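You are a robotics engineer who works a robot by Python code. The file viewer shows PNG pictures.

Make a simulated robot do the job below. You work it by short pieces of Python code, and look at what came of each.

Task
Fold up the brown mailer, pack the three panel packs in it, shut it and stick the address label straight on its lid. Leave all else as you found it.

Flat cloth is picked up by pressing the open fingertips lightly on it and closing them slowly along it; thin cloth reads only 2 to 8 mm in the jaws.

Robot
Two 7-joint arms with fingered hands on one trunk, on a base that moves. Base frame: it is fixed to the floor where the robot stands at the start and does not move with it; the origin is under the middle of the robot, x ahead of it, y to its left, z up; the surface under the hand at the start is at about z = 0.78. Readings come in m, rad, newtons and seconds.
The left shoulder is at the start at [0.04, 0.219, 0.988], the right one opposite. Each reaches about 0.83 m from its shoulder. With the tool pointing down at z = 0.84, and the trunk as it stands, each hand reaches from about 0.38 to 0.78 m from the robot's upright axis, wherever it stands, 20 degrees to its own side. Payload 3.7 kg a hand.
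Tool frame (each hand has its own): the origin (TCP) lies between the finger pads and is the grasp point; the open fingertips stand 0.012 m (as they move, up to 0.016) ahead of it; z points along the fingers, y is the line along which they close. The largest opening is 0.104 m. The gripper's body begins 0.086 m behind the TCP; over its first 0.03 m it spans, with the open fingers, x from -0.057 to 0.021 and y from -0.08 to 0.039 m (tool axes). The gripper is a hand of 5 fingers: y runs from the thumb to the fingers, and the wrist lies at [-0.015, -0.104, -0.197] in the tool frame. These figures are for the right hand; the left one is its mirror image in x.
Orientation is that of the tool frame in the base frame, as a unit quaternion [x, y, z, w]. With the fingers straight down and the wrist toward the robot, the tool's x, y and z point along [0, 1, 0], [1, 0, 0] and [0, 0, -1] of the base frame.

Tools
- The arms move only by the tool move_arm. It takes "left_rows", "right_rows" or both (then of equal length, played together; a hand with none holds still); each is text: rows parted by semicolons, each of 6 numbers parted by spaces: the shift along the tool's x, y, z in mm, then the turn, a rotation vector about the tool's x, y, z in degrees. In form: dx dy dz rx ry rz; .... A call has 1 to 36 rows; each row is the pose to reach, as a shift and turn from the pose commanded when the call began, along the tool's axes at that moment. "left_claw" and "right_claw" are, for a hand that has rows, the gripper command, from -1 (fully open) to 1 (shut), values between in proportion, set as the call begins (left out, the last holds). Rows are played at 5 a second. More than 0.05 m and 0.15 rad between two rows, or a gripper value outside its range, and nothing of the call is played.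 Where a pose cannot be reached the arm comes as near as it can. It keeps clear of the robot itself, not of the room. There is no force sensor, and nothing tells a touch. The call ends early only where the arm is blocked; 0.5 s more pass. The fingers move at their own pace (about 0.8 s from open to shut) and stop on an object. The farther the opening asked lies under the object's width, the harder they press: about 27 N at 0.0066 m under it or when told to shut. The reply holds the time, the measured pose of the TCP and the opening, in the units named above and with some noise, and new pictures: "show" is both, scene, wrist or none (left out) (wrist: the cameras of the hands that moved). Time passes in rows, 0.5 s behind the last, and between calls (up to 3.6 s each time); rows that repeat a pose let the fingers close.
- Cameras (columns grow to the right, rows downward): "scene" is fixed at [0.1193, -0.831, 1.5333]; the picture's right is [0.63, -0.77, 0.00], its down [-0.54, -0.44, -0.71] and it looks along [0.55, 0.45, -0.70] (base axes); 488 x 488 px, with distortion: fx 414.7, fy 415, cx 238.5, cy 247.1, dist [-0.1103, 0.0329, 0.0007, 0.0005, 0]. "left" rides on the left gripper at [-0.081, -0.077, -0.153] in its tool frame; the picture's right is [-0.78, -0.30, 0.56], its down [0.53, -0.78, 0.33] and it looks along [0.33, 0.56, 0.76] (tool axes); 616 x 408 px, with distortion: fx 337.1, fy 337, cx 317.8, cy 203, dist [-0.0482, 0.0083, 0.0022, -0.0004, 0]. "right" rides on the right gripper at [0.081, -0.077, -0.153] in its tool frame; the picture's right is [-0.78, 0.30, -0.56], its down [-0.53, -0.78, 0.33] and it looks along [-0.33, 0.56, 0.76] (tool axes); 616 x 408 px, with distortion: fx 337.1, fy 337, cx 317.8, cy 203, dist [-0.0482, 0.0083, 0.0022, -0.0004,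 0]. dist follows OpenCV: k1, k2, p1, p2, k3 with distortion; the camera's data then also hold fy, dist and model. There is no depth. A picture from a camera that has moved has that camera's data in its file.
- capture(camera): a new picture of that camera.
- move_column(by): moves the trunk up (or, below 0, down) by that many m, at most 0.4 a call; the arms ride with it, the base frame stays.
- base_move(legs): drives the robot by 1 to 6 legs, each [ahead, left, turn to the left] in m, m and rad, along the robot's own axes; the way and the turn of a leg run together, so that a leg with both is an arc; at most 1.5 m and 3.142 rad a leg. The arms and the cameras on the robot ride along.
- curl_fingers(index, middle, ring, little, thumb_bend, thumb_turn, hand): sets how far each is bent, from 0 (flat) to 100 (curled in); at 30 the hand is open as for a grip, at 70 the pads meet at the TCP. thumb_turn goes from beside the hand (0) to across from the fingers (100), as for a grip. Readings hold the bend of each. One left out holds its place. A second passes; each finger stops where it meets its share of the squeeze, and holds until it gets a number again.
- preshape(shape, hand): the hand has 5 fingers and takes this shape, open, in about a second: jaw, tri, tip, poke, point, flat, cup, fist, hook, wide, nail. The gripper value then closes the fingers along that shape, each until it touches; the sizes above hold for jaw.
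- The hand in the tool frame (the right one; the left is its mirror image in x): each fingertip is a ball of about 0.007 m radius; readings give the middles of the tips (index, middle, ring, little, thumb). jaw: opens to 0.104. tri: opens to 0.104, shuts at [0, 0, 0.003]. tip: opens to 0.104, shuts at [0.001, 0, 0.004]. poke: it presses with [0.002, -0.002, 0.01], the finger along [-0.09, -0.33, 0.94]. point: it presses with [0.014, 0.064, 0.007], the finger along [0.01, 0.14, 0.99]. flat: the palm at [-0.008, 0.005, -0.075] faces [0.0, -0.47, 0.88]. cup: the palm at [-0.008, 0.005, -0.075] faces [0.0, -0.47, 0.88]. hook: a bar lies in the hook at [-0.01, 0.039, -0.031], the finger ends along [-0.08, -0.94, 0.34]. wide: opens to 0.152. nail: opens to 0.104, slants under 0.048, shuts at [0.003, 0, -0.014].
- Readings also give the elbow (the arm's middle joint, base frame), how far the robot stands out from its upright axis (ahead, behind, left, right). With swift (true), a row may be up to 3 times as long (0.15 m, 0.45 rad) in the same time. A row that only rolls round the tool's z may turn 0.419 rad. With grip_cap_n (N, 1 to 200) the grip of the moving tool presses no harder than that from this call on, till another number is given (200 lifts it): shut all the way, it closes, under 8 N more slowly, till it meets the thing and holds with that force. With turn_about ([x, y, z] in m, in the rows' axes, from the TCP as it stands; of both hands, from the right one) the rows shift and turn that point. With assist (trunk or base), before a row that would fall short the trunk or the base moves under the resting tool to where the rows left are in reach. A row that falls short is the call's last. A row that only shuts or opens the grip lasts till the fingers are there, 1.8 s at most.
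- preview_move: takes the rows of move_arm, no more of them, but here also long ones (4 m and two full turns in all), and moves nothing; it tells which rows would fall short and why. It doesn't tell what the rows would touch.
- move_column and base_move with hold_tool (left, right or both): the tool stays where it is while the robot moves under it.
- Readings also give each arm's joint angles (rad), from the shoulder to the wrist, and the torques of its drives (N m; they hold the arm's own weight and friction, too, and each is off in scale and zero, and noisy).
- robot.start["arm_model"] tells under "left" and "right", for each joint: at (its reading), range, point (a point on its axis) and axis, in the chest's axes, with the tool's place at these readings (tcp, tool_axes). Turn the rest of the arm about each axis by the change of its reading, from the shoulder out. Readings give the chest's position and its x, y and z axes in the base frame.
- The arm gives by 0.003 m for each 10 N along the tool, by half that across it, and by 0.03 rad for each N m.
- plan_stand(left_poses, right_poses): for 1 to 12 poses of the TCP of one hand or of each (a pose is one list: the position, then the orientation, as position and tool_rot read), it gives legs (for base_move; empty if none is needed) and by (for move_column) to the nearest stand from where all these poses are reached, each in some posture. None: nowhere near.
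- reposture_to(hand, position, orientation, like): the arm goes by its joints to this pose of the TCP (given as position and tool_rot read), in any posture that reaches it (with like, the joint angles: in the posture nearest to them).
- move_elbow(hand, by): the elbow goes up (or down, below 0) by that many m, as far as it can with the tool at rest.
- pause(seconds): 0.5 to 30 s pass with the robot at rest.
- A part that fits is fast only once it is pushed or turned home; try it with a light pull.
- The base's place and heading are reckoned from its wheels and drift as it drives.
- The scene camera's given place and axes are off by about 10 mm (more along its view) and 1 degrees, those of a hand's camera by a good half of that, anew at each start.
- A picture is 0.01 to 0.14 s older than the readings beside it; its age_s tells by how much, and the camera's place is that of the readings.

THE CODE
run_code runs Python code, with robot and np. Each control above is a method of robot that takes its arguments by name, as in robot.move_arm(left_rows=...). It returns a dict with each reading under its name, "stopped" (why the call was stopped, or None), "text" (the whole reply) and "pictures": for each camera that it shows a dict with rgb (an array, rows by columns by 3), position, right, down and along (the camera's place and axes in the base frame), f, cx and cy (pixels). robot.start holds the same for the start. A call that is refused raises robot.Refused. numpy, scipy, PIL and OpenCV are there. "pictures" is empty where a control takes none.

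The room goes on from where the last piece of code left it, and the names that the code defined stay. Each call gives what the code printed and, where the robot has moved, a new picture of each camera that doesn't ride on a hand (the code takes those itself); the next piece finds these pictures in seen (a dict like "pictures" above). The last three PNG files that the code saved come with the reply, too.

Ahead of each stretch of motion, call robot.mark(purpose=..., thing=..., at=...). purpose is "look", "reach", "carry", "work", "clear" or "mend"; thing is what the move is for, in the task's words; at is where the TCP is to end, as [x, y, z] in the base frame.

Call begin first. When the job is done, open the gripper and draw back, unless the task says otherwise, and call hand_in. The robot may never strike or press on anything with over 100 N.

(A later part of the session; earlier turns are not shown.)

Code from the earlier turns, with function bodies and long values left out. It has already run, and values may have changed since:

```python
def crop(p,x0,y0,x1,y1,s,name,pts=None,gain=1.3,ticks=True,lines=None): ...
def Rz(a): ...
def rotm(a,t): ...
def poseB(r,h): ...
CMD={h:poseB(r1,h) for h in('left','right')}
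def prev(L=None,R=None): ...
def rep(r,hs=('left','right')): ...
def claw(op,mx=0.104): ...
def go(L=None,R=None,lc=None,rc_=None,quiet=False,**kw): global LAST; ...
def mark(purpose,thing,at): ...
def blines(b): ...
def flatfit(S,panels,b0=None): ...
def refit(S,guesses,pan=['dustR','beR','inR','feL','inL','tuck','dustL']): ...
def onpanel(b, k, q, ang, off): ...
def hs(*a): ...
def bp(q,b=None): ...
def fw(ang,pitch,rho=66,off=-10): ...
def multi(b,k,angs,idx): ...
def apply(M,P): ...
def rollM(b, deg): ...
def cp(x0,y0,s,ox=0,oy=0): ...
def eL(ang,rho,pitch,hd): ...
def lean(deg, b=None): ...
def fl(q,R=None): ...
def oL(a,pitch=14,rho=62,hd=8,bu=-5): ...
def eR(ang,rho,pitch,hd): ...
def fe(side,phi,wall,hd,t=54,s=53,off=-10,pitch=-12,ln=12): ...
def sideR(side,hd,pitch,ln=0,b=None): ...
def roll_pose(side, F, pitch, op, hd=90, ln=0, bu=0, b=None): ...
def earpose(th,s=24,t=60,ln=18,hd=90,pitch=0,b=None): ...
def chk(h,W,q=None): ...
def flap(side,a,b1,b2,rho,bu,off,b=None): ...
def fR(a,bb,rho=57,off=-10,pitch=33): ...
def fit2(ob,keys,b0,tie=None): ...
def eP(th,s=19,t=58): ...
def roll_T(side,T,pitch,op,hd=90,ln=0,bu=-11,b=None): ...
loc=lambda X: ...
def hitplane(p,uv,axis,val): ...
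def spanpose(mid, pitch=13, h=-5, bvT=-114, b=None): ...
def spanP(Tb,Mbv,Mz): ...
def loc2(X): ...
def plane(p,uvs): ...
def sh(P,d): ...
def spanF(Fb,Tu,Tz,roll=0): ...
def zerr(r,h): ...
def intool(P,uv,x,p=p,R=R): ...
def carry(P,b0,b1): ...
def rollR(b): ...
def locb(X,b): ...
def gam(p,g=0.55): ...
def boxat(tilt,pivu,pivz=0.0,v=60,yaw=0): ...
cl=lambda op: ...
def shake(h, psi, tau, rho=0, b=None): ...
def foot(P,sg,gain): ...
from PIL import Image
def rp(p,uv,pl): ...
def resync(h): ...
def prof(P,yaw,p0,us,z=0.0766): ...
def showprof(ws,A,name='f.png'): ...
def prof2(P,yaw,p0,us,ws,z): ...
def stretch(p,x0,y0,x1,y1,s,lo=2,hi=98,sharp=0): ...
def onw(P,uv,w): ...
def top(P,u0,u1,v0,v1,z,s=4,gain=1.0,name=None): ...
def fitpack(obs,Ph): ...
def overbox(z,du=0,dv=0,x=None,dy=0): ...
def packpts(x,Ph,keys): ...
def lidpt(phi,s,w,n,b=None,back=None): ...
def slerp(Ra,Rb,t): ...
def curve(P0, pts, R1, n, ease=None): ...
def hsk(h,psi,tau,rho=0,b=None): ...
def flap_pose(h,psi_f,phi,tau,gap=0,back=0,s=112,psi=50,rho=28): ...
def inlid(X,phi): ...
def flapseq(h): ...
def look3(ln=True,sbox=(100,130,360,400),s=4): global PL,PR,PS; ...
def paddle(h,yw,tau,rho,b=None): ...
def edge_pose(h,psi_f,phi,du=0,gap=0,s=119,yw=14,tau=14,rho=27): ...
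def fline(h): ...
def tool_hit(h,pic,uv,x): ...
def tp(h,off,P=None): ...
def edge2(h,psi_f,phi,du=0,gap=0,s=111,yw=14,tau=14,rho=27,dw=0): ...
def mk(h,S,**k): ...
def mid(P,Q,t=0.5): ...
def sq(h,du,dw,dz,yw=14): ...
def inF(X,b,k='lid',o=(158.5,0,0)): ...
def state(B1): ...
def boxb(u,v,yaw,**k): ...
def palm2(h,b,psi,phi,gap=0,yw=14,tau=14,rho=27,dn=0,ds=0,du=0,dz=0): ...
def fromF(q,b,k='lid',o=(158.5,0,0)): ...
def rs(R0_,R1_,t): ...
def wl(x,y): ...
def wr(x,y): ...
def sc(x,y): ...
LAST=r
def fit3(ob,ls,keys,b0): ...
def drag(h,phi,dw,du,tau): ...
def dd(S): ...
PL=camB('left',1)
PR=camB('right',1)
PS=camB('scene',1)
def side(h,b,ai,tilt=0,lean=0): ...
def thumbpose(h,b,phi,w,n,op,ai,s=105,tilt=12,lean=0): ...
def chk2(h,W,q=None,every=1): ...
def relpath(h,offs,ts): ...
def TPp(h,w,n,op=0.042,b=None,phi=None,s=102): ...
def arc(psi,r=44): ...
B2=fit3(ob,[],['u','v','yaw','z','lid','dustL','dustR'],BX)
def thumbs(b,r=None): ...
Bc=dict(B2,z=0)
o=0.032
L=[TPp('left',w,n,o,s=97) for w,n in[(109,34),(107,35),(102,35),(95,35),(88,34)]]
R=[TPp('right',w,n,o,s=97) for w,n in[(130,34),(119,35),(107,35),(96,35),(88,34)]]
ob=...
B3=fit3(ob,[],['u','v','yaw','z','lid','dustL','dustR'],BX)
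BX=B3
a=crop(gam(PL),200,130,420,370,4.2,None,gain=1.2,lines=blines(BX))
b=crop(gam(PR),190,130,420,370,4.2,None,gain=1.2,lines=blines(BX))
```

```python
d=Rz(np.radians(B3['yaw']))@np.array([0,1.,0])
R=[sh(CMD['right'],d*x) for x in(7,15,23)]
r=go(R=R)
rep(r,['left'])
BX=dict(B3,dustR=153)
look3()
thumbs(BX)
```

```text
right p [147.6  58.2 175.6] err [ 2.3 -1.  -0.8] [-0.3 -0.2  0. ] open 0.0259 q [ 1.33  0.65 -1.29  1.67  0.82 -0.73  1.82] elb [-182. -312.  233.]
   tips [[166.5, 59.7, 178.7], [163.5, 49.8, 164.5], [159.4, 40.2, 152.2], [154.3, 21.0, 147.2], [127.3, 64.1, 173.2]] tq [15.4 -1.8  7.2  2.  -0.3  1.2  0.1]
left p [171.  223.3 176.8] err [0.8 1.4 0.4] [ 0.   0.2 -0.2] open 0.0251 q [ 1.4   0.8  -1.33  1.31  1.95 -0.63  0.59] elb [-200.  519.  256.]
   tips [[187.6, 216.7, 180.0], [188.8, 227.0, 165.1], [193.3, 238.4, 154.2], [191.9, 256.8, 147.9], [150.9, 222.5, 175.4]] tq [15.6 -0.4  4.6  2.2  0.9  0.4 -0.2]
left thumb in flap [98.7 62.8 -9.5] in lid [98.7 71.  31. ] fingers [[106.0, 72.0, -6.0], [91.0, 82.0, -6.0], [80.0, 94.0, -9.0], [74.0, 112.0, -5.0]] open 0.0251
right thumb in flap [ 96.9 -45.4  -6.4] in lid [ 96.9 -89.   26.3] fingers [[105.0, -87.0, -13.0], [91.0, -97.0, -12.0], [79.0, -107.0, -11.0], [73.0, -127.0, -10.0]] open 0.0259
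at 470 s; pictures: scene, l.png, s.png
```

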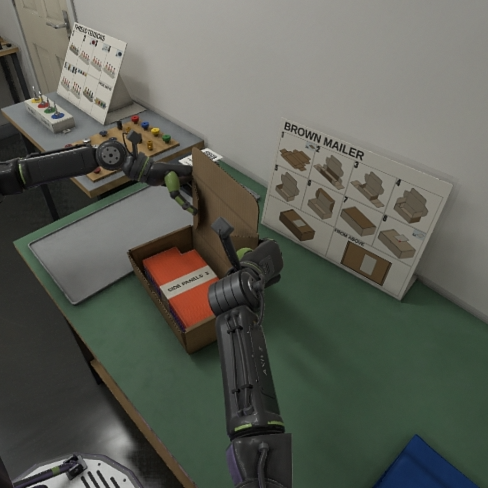

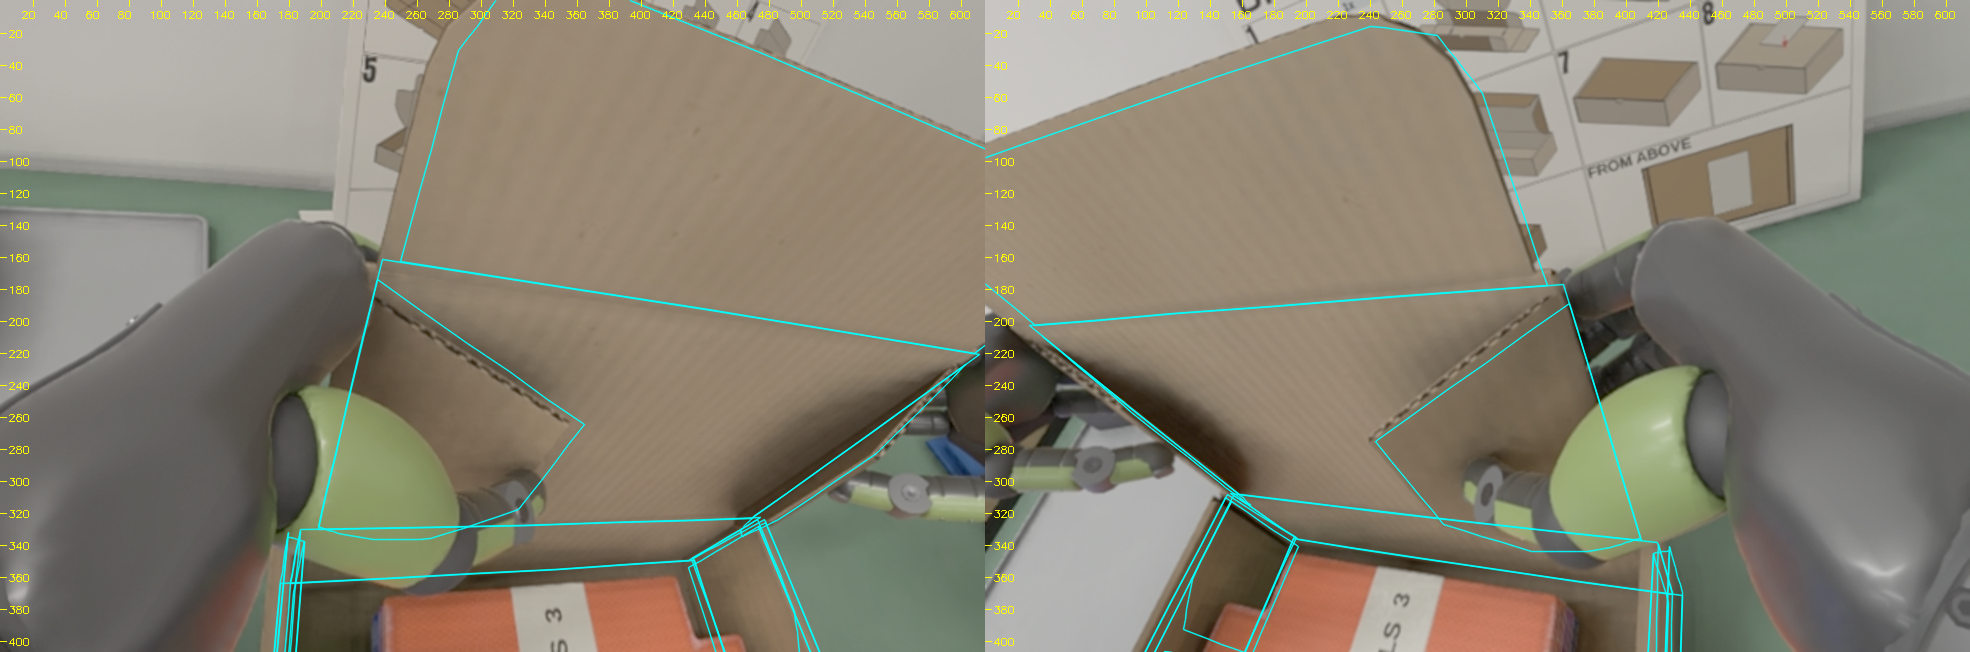

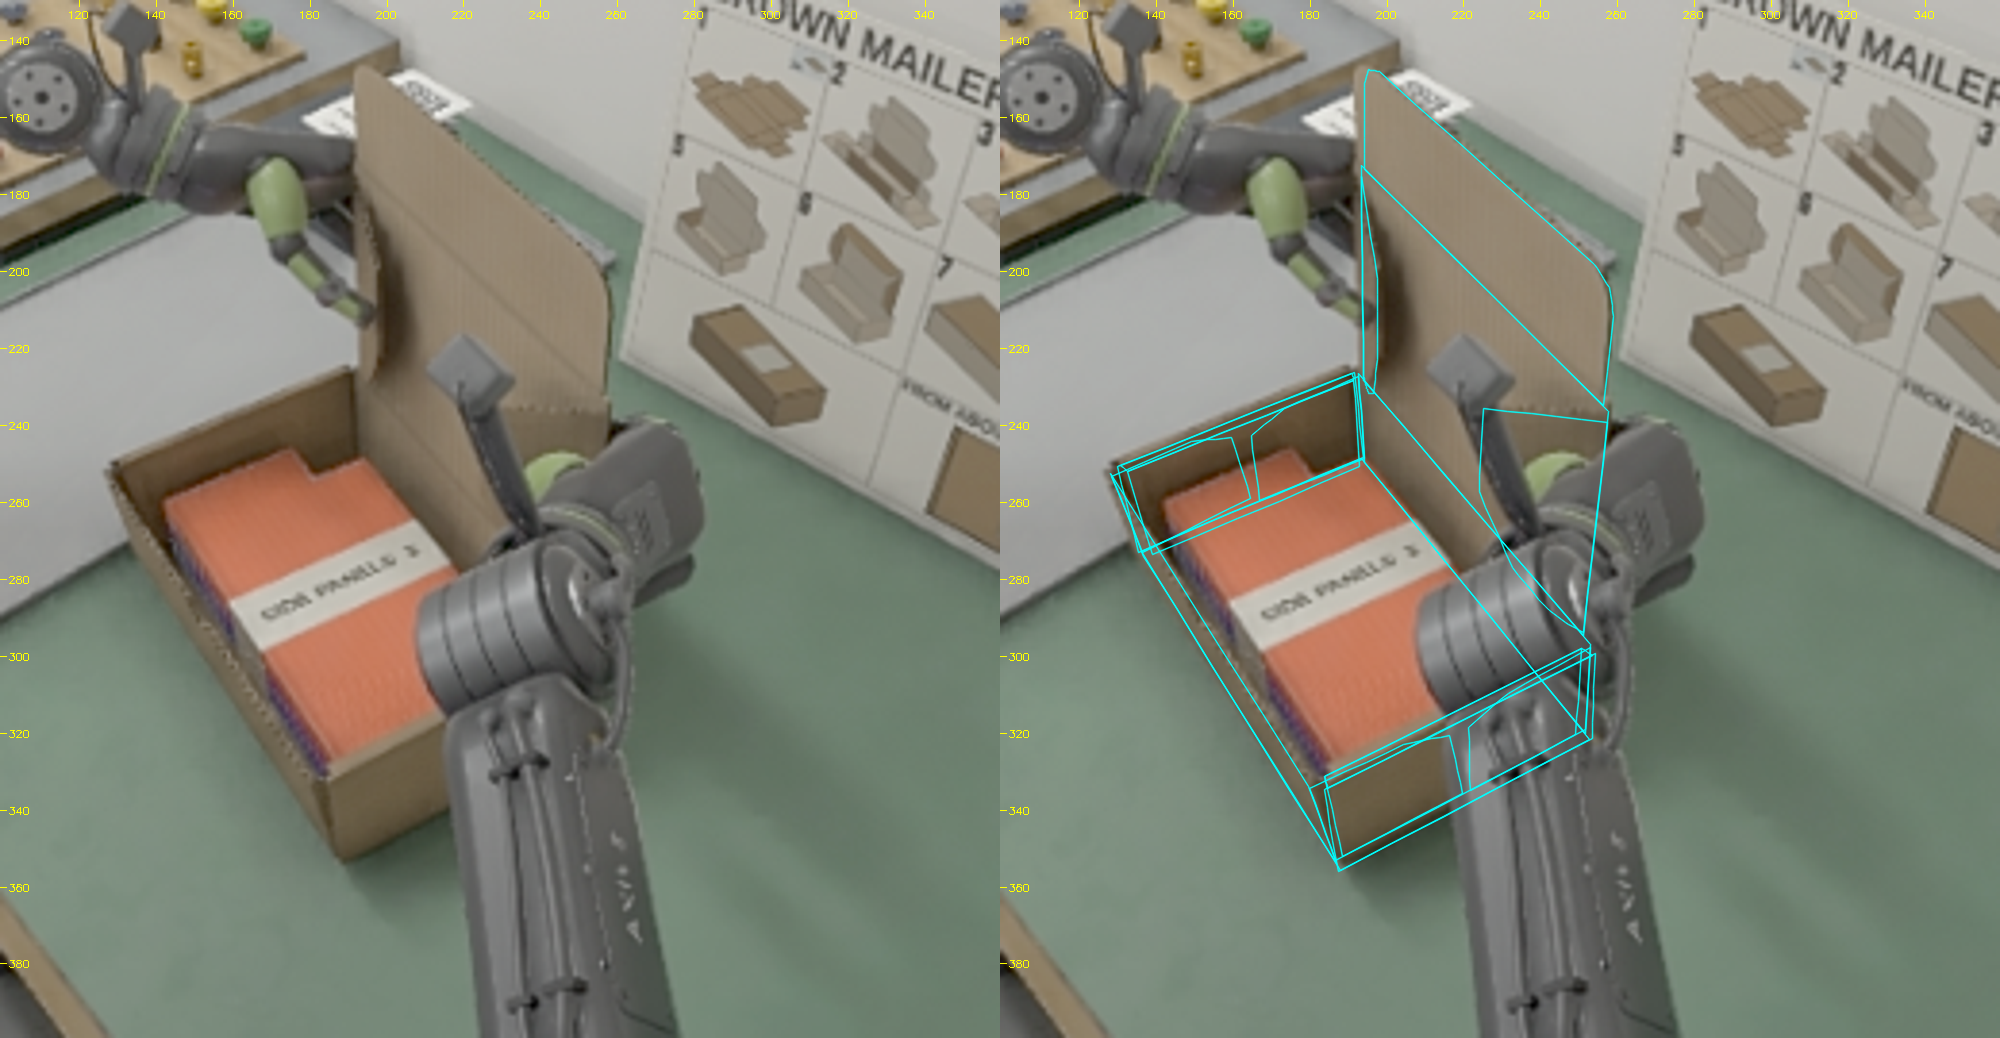

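```python
r=go(L=[CMD['left']],R=[CMD['right']],lc=cl(0.023),rc_=claw(0.020))
look3(ln=False)
a=crop(gam(PL),200,130,420,370,4.2,None,gain=1.2); b=crop(gam(PR),190,130,420,370,4.2,None,gain=1.2)
Image.fromarray(hs(a,b)).save('l2.png')
```

```text
left p [170.3 221.6 176.3] err [ 0.1 -0.3 -0.1] [ 0.   0.2 -0.2] open 0.0183 q [ 1.4   0.8  -1.34  1.31  1.95 -0.63  0.6 ] elb [-202.  517.  258.]
   tips [[185.2, 214.9, 178.4], [186.7, 224.3, 165.0], [193.3, 235.3, 152.9], [190.4, 255.8, 147.3], [154.2, 219.7, 175.1]] tq [15.7  2.4  4.3  1.4  0.5  0.5 -0.2]
right p [147.8  59.8 173.5] err [ 2.5  0.5 -2.9] [-0.3 -0.1 -0.1] open 0.0184 q [ 1.33  0.65 -1.29  1.67  0.82 -0.73  1.82] elb [-180. -308.  234.]
   tips [[159.7, 62.2, 176.4], [159.7, 52.0, 162.9], [155.3, 42.4, 151.4], [152.4, 23.8, 144.4], [139.5, 61.7, 173.7]] tq [16.7 -0.3  7.2  1.8 -0.2  1.3 -0. ]
at 471 s; pictures: scene, l.png, s.png, l2.png
```

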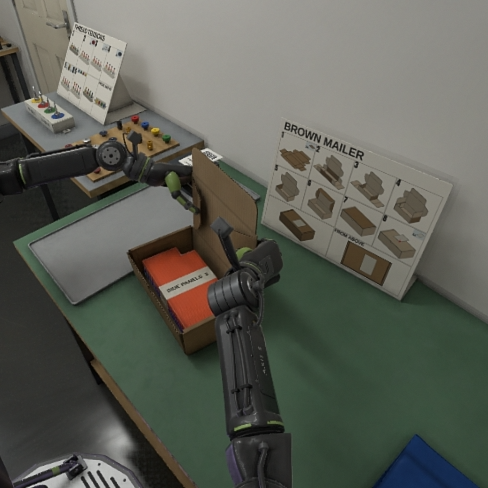

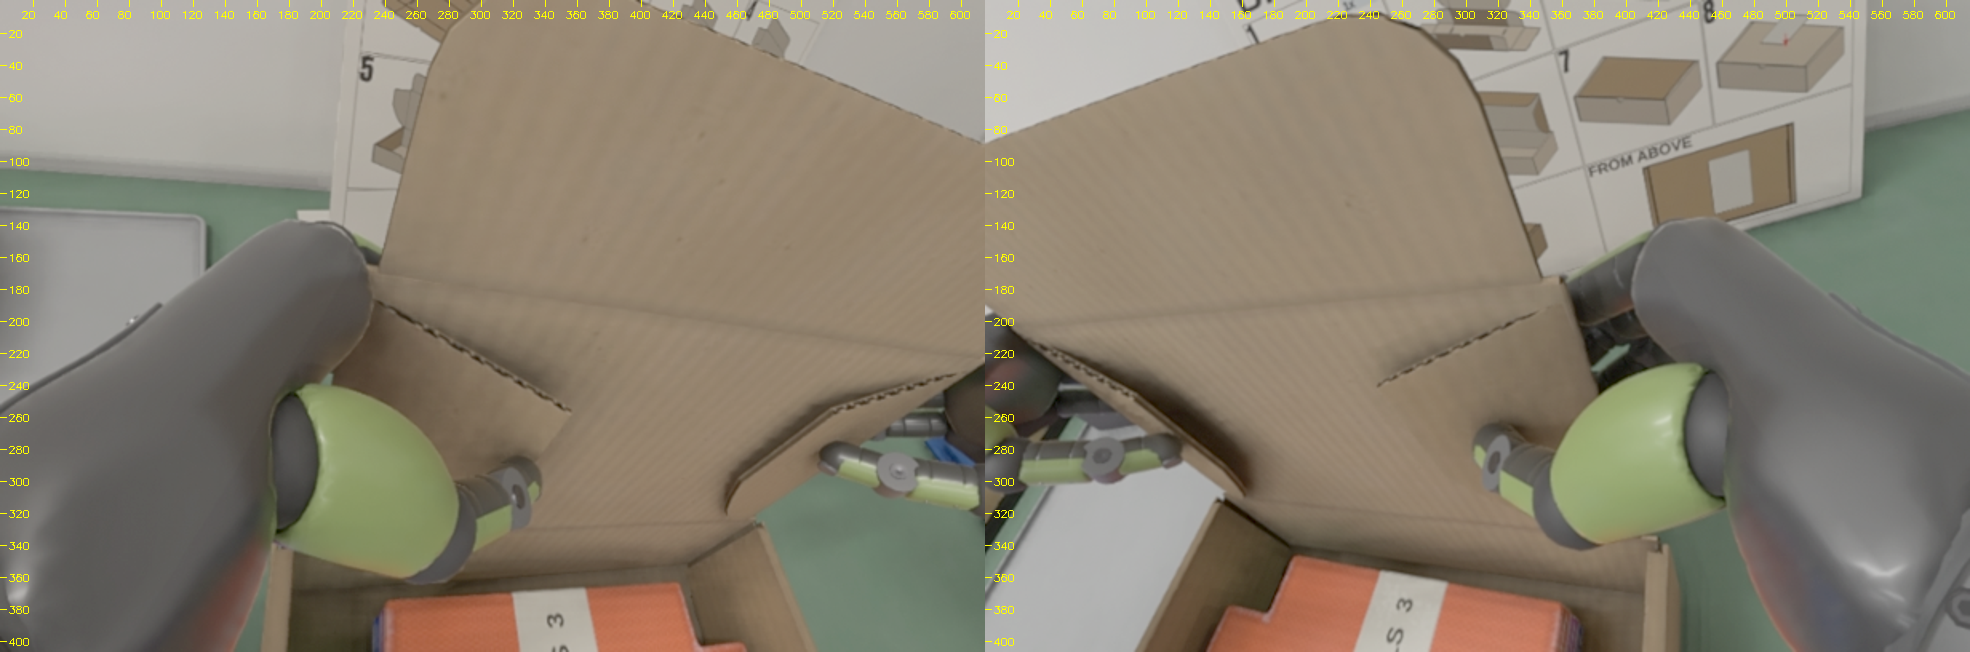

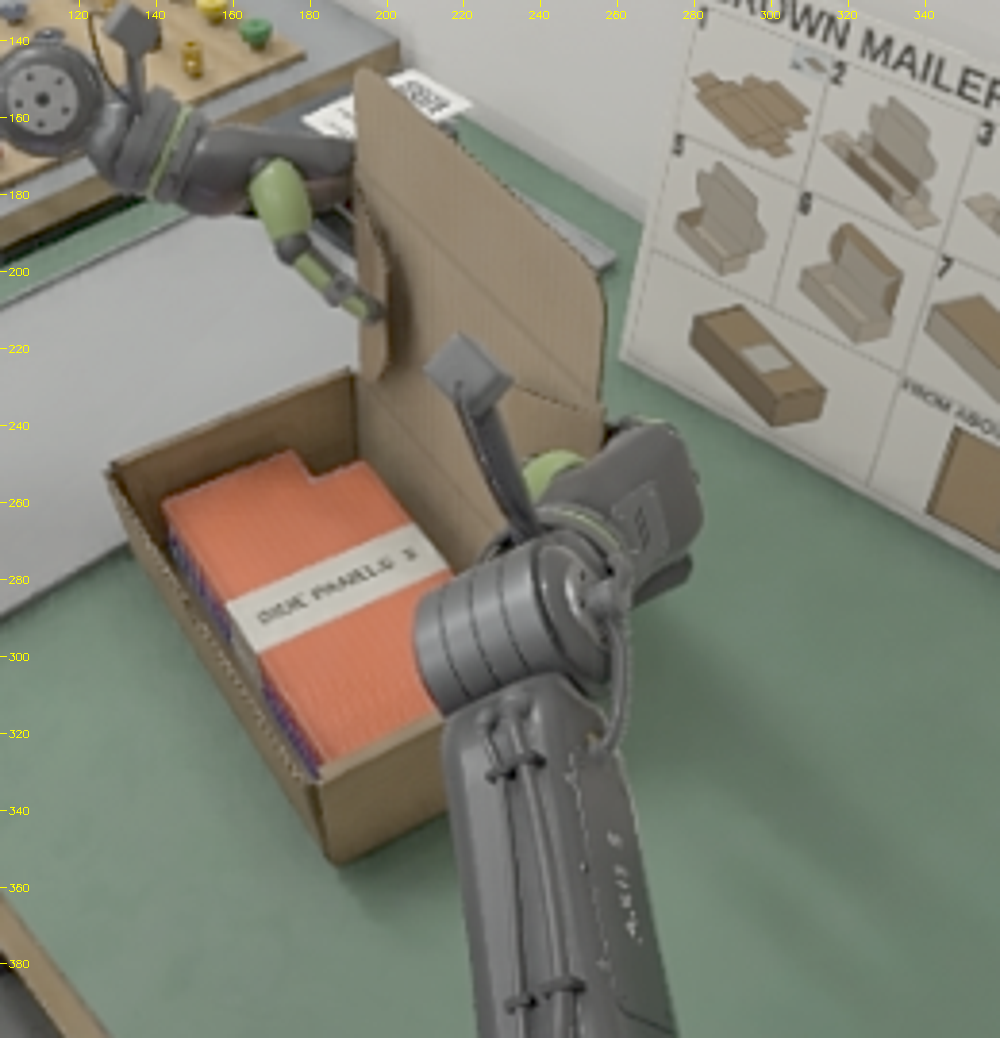

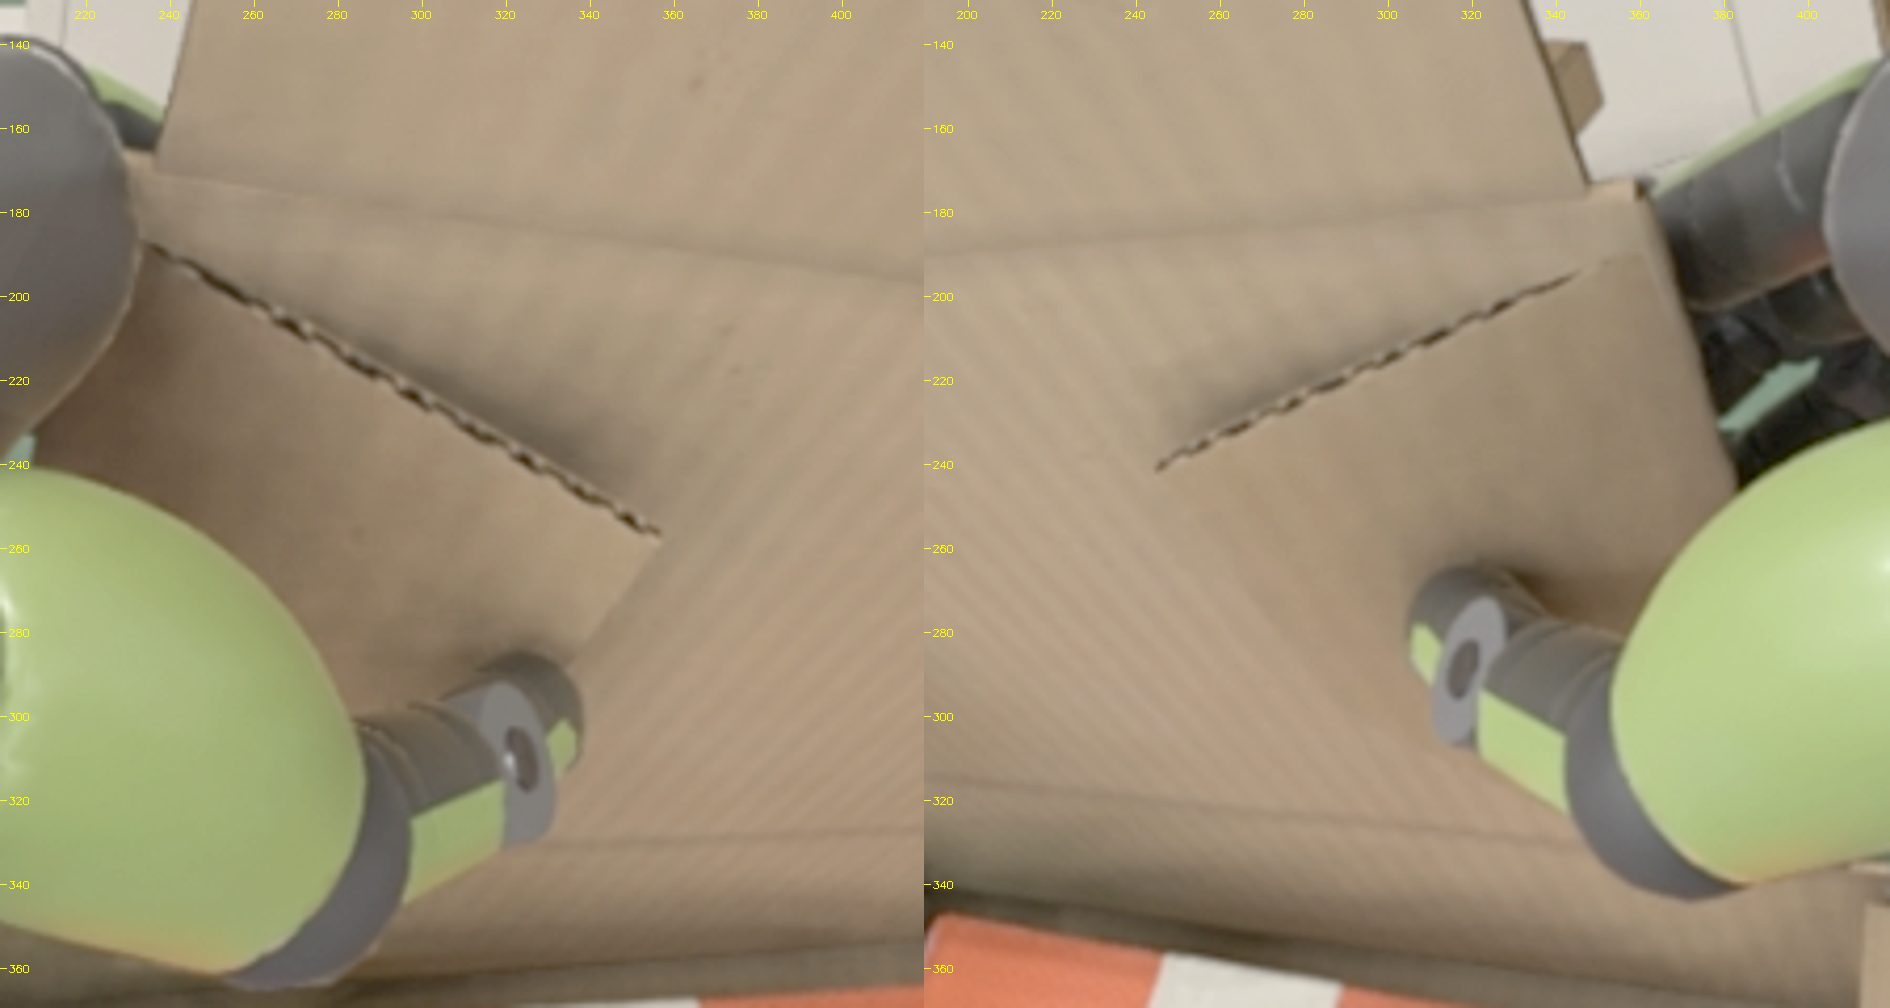

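```python
ob=[(PS,'lid',(317,-126.5),sc(604,404)),(PS,'back',(158.5,134),sc(350,368)),
(PS,'front',(-158.5,134),sc(106,470)),(PS,'front',(-158.5,-134),sc(305,783)),(PS,'base',(-80.5,-139),sc(337,866)),
(PL,'dustL',(286,196),(357,256.5)),(PL,'dustR',(286,-196),wl(832,412)),
(PR,'dustR',(310,-126.5),(361.5,188)),(PR,'lid',(317,-126.5),(361,174.5)),(PR,'dustR',(286,-196),(244.5,241)),(PL,'tuck',(317,122),(236.5,167)),(PR,'tuck',(317,-122),(348,175))]
ls=[(PL,'dustL',(286,196),(310,126.5),(236,188.5)),(PL,'lid',(317,126.5),(317,-126.5),(415,196)),(PR,'lid',(317,126.5),(317,-126.5),(195,188)),(PL,'lid',(158.5,126.5),(158.5,-126.5),(410,327)),(PR,'lid',(158.5,126.5),(158.5,-126.5),(200,315))]
B3=fit3(ob,ls,['u','v','yaw','z','lid','dustL','dustR'],dict(BX,dustL=165,dustR=170))
thumbs(B3); print(LAST['right_fingertips'],LAST['left_fingertips'])
```

```text
{'u': 80.4, 'v': 165.5, 'yaw': -9.6, 'z': -5.9, 'lid': -3.4, 'dustL': 165.4, 'dustR': 170.0} res [0.6, 0.8, 0.5, 1.1, -0.2, 0.8, 0.3, 0.1, 0.2, 0.3, 0.4, 0.1, -3.9, 0.1, -1.0, -1.6, -4.2, 0.0, 1.0, 1.4, 2.8, 0.7, -1.1, 0.4, -2.6, 2.6, -1.1, -0.3, -0.0]
left thumb in flap [101.   65.8 -11.4] in lid [101.   65.7  27.5] fingers [[107.0, 66.0, -3.0], [94.0, 76.0, -4.0], [82.0, 88.0, -10.0], [76.0, 107.0, -4.0]] open 0.0183
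right thumb in flap [100.6 -36.1  -9.4] in lid [100.6 -92.6  15.6] fingers [[105.0, -89.0, -4.0], [92.0, -99.0, -7.0], [80.0, -109.0, -5.0], [73.0, -128.0, -6.0]] open 0.0184
[[0.0054, 0.0109, 0.003], [-0.0113, 0.0136, 0.0024], [-0.0266, 0.0118, 0.0003], [-0.043, 0.0139, -0.0112], [-0.0001, -0.0085, -0.0004]] [[-0.0054, 0.0149, 0.0043], [0.0109, 0.0164, 0.004], [0.0271, 0.023, 0.0016], [0.0432, 0.0199, -0.0122], [-0.0001, -0.0161, 0.0024]]
at 471 s; pictures: none, as the robot has not moved
```

```python
Bc=boxb(80.5,165,-9.6,back=88.8,lid=-3.4); ph=180-88.8+3.4
Hh=lidpt(0,0,0,0,Bc)+np.array([0,0,-0.003]); ax=Rz(np.radians(Bc['yaw']))@np.array([0,-1.,0])
print(Hh*1000)
C0={h:CMD[h] for h in('left','right')}
def turn(h,dphi,k=0.85,pre=0.0):
    Q=rotm(ax,np.radians(dphi)); p=C0[h][0]-Hh; rad=p-ax*(p@ax); p=p-rad/np.linalg.norm(rad)*pre
    return (Hh+Q@p, rotm(ax,np.radians(dphi*k))@C0[h][1])
ds=[4,10,17,24,31,38,44.6]
L=[turn('left',x,pre=min(0.002,x*0.0002)) for x in ds]; R=[turn('right',x,pre=min(0.002,x*0.0002)) for x in ds]
chk2('left',L,every=3); chk2('right',R,every=3); prev(L,R)
for h,P in(('left',L[-1]),('right',R[-1])):
    print([locb(tp(h,t,P),Bc).round(0).tolist() for t in [(0,0,0),(0.013,-0.031,-0.085),(-0.043,0.014,-0.012),(-0.057,0,-0.09),(0.081,-0.077,-0.153),(-0.015,-0.104,-0.197)]])
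```

```text
[161.483 151.303  73.483]
  [141. 227. 169.] [ 1.23  0.93 -1.26  1.54  1.94 -0.35  0.43] e 0.0000 m 0.93 elb [-237.  549.  227.]
  [110. 232. 151.] [ 0.7   0.89 -0.75  1.67  2.15 -0.25 -0.21] e 0.0001 m 0.72 elb [-285.  544.  139.]
  [101. 234. 143.] [ 0.53  0.79 -0.54  1.67  2.2  -0.31 -0.44] e 0.0000 m 0.67 elb [-302.  525.  100.]
 max step 0.25
  [116.  64. 170.] [ 1.16  0.69 -1.23  1.86  0.34 -0.72  1.99] e 0.0000 m 0.65 elb [-201. -319.  196.]
  [ 84.  70. 153.] [ 0.88  0.68 -1.13  1.98 -0.26 -0.67  2.1 ] e 0.0001 m 0.54 elb [-236. -318.  134.]
  [ 76.  71. 145.] [ 0.77  0.67 -1.09  1.98 -0.46 -0.63  2.14] e 0.0001 m 0.54 elb [-251. -314.  112.]
 max step 0.2
every row is in reach
left fingertips at the last pose, as now bent (base frame): [[0.577, -0.277, 0.939], [0.588, -0.271, 0.928], [0.602, -0.262, 0.921], [0.606, -0.244, 0.913], [0.556, -0.271, 0.917]]
right fingertips at the last pose, as now bent (base frame): [[0.528, -0.426, 0.939], [0.534, -0.439, 0.929], [0.537, -0.45, 0.918], [0.535, -0.47, 0.913], [0.514, -0.425, 0.923]]
[[9.0, 71.0, 143.0], [-59.0, 128.0, 164.0], [33.0, 107.0, 125.0], [-6.0, 176.0, 135.0], [-155.0, 139.0, 209.0], [-154.0, 224.0, 140.0]]
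[[11.0, -93.0, 145.0], [-54.0, -153.0, 168.0], [37.0, -129.0, 129.0], [1.0, -199.0, 141.0], [-150.0, -167.0, 213.0], [-144.0, -254.0, 148.0]]
at 471 s; pictures: scene
```

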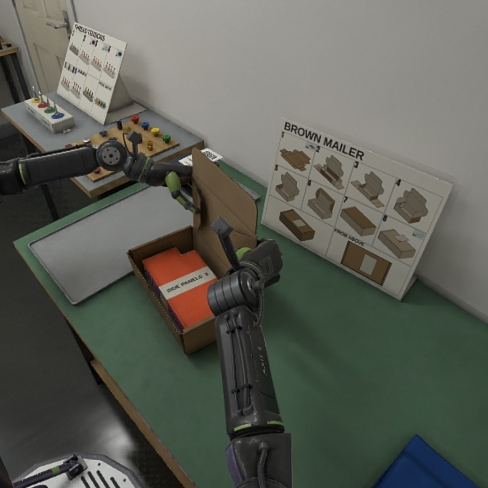

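```python
def turn(h,dphi,k=0.85,pre=0.0,tl=0):
    Q=rotm(ax,np.radians(dphi)); p=C0[h][0]-Hh; rad=p-ax*(p@ax); p=p-rad/np.linalg.norm(rad)*pre
    R_=rotm(ax,np.radians(dphi*k))@C0[h][1]
    if tl: R_=R_@rotm([0,1,0],np.radians(tl)*(-1 if h=='right' else 1))
    return (Hh+Q@p,R_)
for k_,tl in((0.65,0),(0.7,8)):
    L=[turn('left',x,k_,min(0.002,x*0.0002)) for x in ds]; R=[turn('right',x,k_,min(0.002,x*0.0002),tl*x/44.6) for x in ds]
    chk2('left',L,every=7); chk2('right',R,every=7)
    print(locb(tp('right',(-0.015,-0.104,-0.197),R[-1]),Bc).round(0))
```

```text
[101. 234. 143.] [ 0.74  0.94 -0.83  1.7   2.12 -0.22 -0.11] e 0.0001 m 0.75 elb [-289.  555.  154.]
 max step 0.2
  [ 76.  71. 145.] [ 0.89  0.69 -1.15  2.   -0.2  -0.71  2.11] e 0.0000 m 0.51 elb [-236. -321.  137.]
 max step 0.16
[-142. -254.  172.]
  [101. 234. 143.] [ 0.68  0.91 -0.75  1.69  2.14 -0.24 -0.2 ] e 0.0001 m 0.72 elb [-292.  549.  140.]
 max step 0.21
  [ 76.  71. 145.] [ 1.    0.68 -1.26  2.04 -0.17 -0.89  2.05] e 0.0000 m 0.47 elb [-219. -317.  157.]
 max step 0.16
[-153. -239.  186.]
at 471 s; pictures: none, as the robot has not moved
```

```python
mark('work','lid of the mailer',R[-1][0])
r=go(L=L,R=R)
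BX=dict(Bc,lid=180-88.8-50.4,dustL=165,dustR=170,z=-3)
look3()
```

```text
left p [100.3 234.1 144.7] err [-0.9  0.5  1.6] [ 0.2 -0.2  0. ] open 0.02 q [ 0.67  0.91 -0.74  1.7   2.13 -0.24 -0.19] elb [-295.  547.  141.]
   tips [[111.8, 228.0, 154.7], [120.4, 236.0, 143.0], [131.6, 247.3, 135.0], [133.5, 265.1, 129.5], [86.8, 231.1, 134.2]] tq [ 9.2  9.   3.1  2.2  0.3  0.  -0.2]
right p [ 75.   70.3 146.2] err [-0.5 -0.8  1.3] [-0.1 -0.3 -0.1] open 0.0165 q [ 0.99  0.68 -1.25  2.04 -0.16 -0.89  2.03] elb [-223. -319.  156.]
   tips [[88.0, 73.9, 155.4], [92.1, 61.8, 144.7], [94.3, 46.3, 136.4], [89.9, 28.0, 131.9], [63.6, 75.5, 135.0]] tq [11.1  0.4  4.2  2.  -0.4  0.5  0. ]
at 473 s; pictures: scene, l.png, s.png
```

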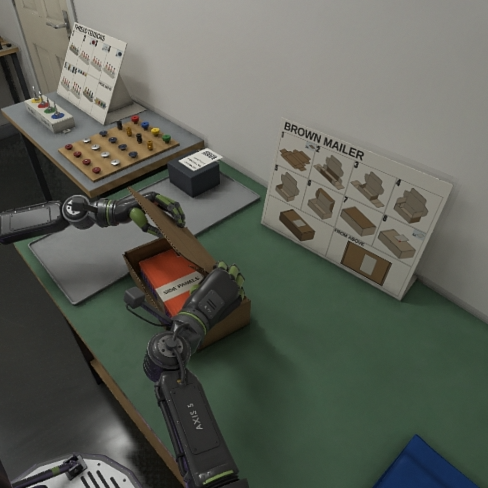

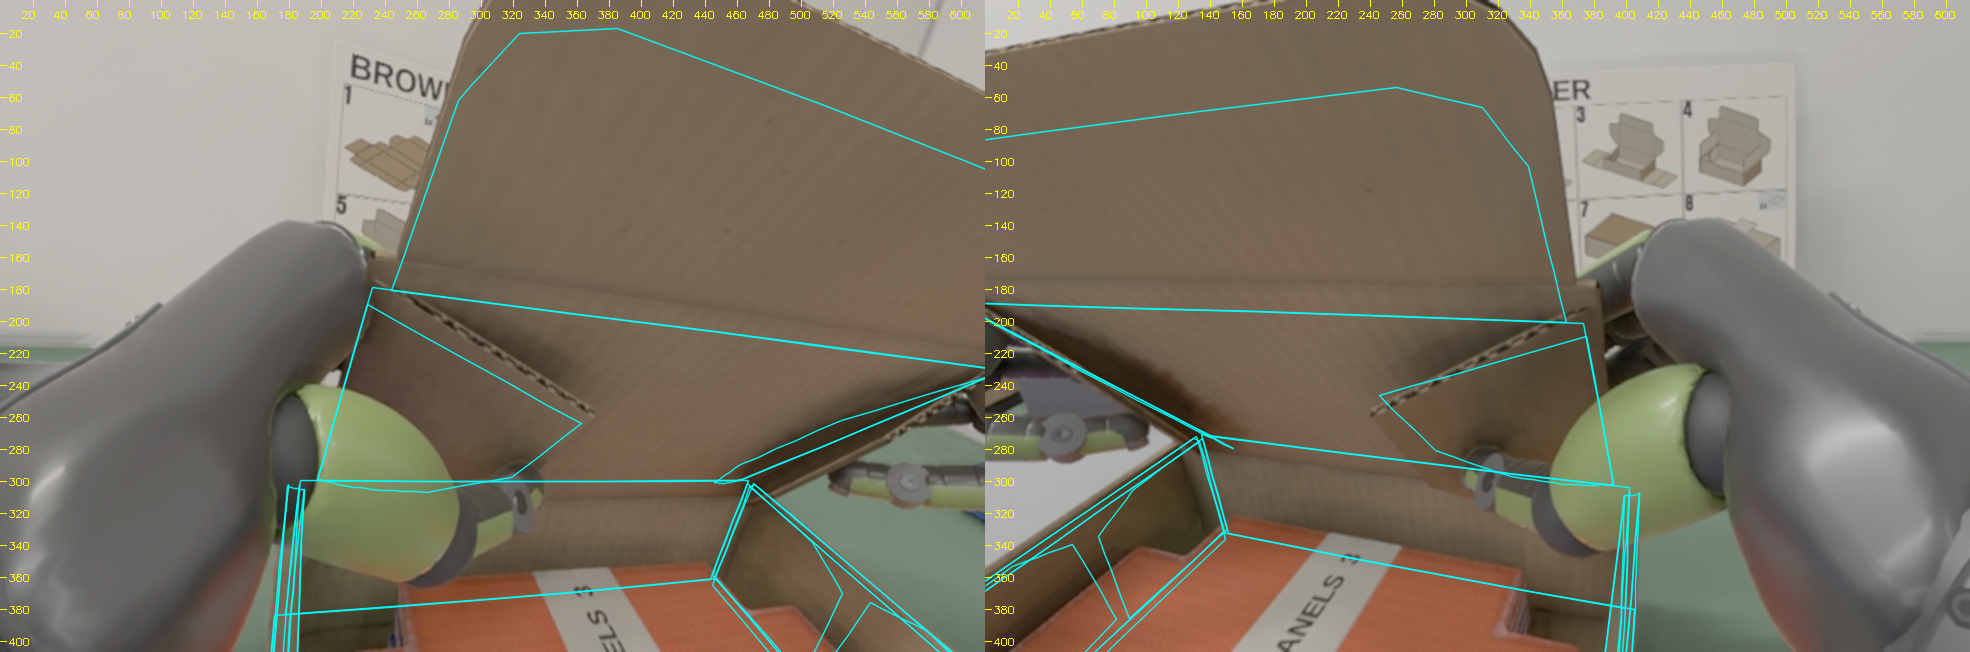

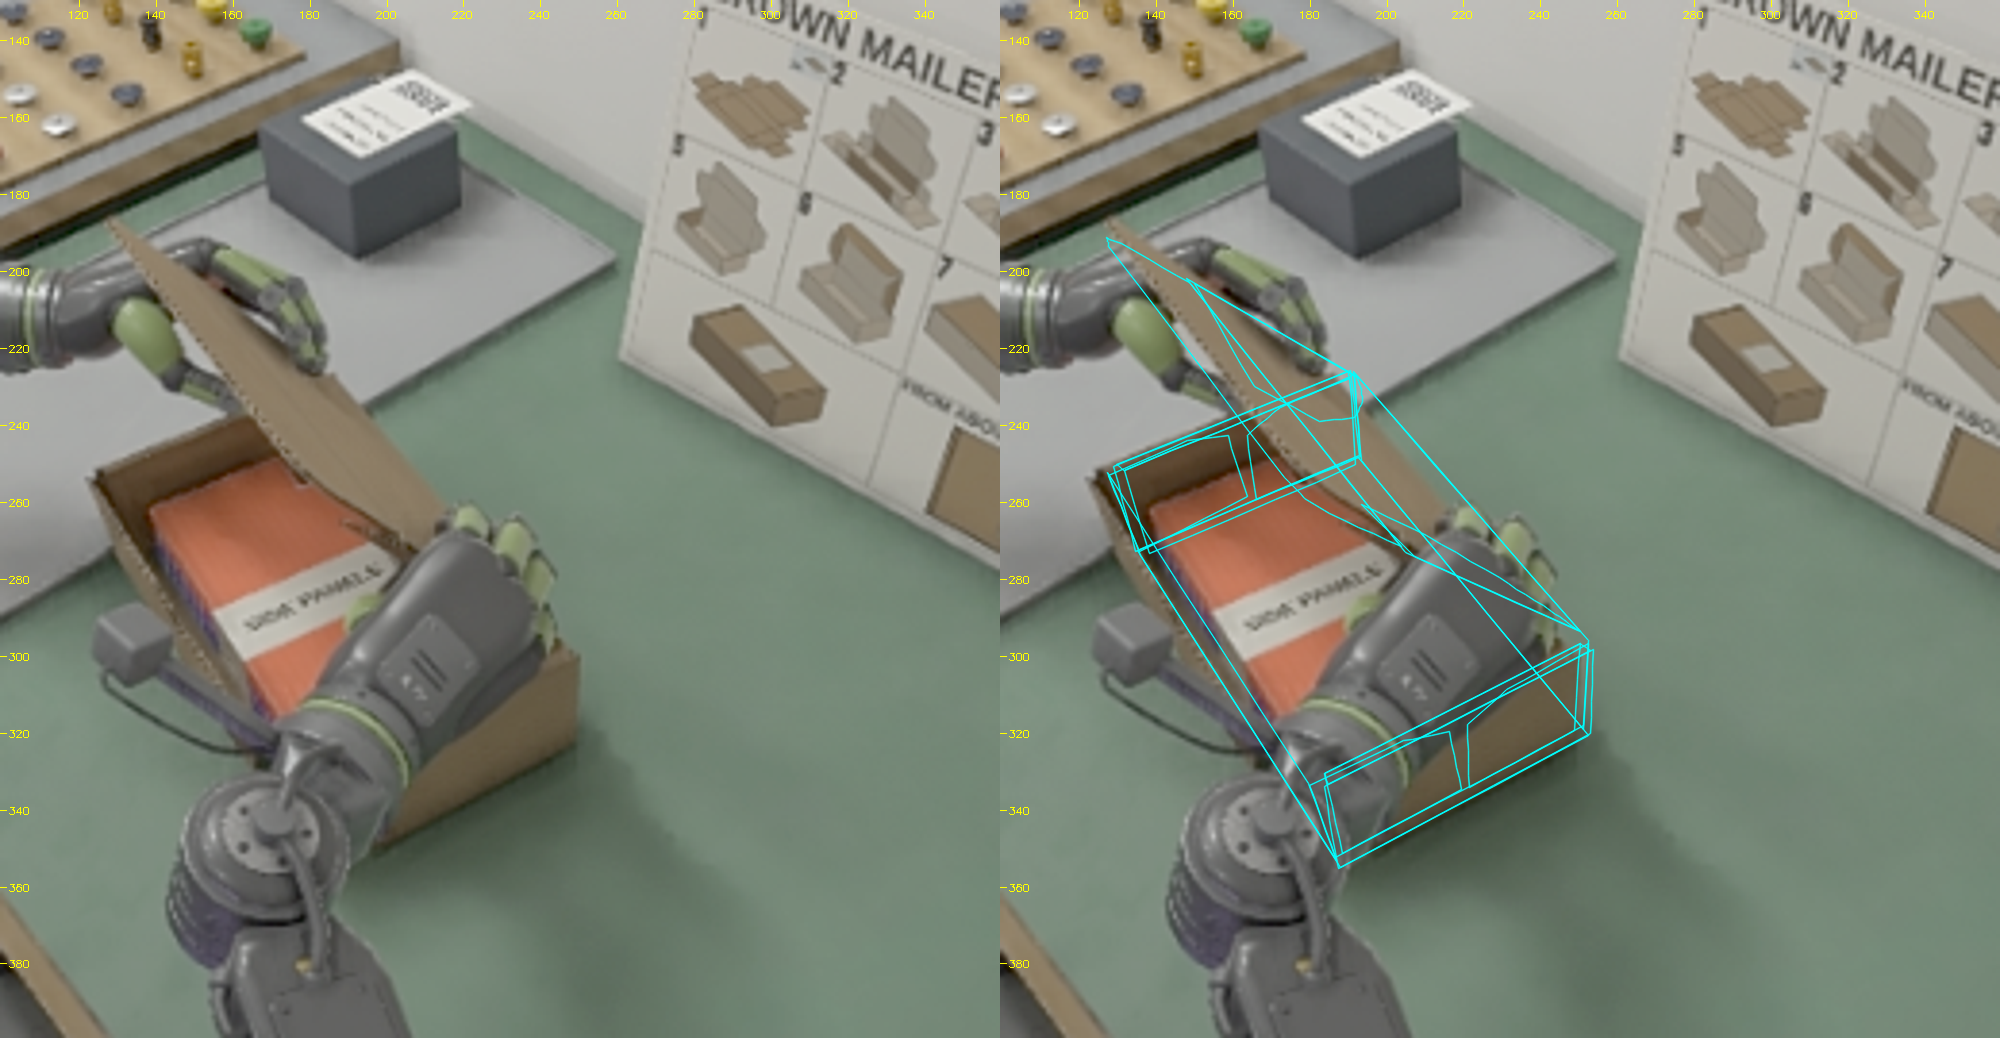

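```python
ob=[(PS,'front',(-158.5,134),sc(86,479)),(PS,'back',(158.5,-134),sc(577,648)),(PS,'base',(80.5,-139),sc(577,739)),
(PL,'dustL',(286,196),wl(594,414)),(PL,'tuck',(317,122),wl(397,258)),(PL,'dustR',(286,-196),wl(893,438)),(PL,'back',(158.5,-130),wl(752,496)),
(PR,'lid',(317,-126.5),wr(1597,283)),(PR,'dustR',(286,-196),wr(1370,415)),(PR,'tuck',(317,-122),wr(1577,281)),(PR,'back',(158.5,130),wr(1203,447))]
ls=[(PL,'lid',(317,126.5),(317,-126.5),wl(900,335)),(PR,'lid',(317,126.5),(317,-126.5),wr(1100,275)),(PL,'tuck',(388,104),(388,-104),wl(900,48)),(PR,'tuck',(388,104),(388,-104),wr(1100,28)),(PS,'tuck',(388,104),(388,-104),sc(215,370))]
B3=fit3(ob,ls,['u','v','yaw','z','back','lid','dustL','dustR'],dict(BX))
print(180-B3['back']-B3['lid'])
thumbs(B3); BX=B3
look3()
```

```text
{'u': 70.2, 'v': 164.0, 'yaw': -9.3, 'z': -1.9, 'back': 92.6, 'lid': 31.0, 'dustL': 161.4, 'dustR': 157.8} res [1.1, -0.1, -2.8, 0.8, -0.6, 0.6, 7.6, 0.0, 9.4, -6.5, -0.2, -0.6, 6.4, -2.7, -2.9, -0.6, 0.3, 0.7, -1.9, 0.4, -9.2, -0.3, 5.0, -2.2, -0.5, -9.4, 2.5]
56.34922011205083
left thumb in flap [88.  63.3 -7.4] in lid [88.  68.9 27.2] fingers [[91.0, 70.0, -5.0], [77.0, 79.0, -5.0], [66.0, 92.0, -8.0], [62.0, 110.0, -4.0]] open 0.02
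right thumb in flap [ 87.4 -44.7  -8.6] in lid [ 87.4 -88.4  24.9] fingers [[91.0, -86.0, -7.0], [79.0, -97.0, -6.0], [69.0, -112.0, -5.0], [66.0, -131.0, -1.0]] open 0.0165
at 473 s; pictures: l.png, s.png
```

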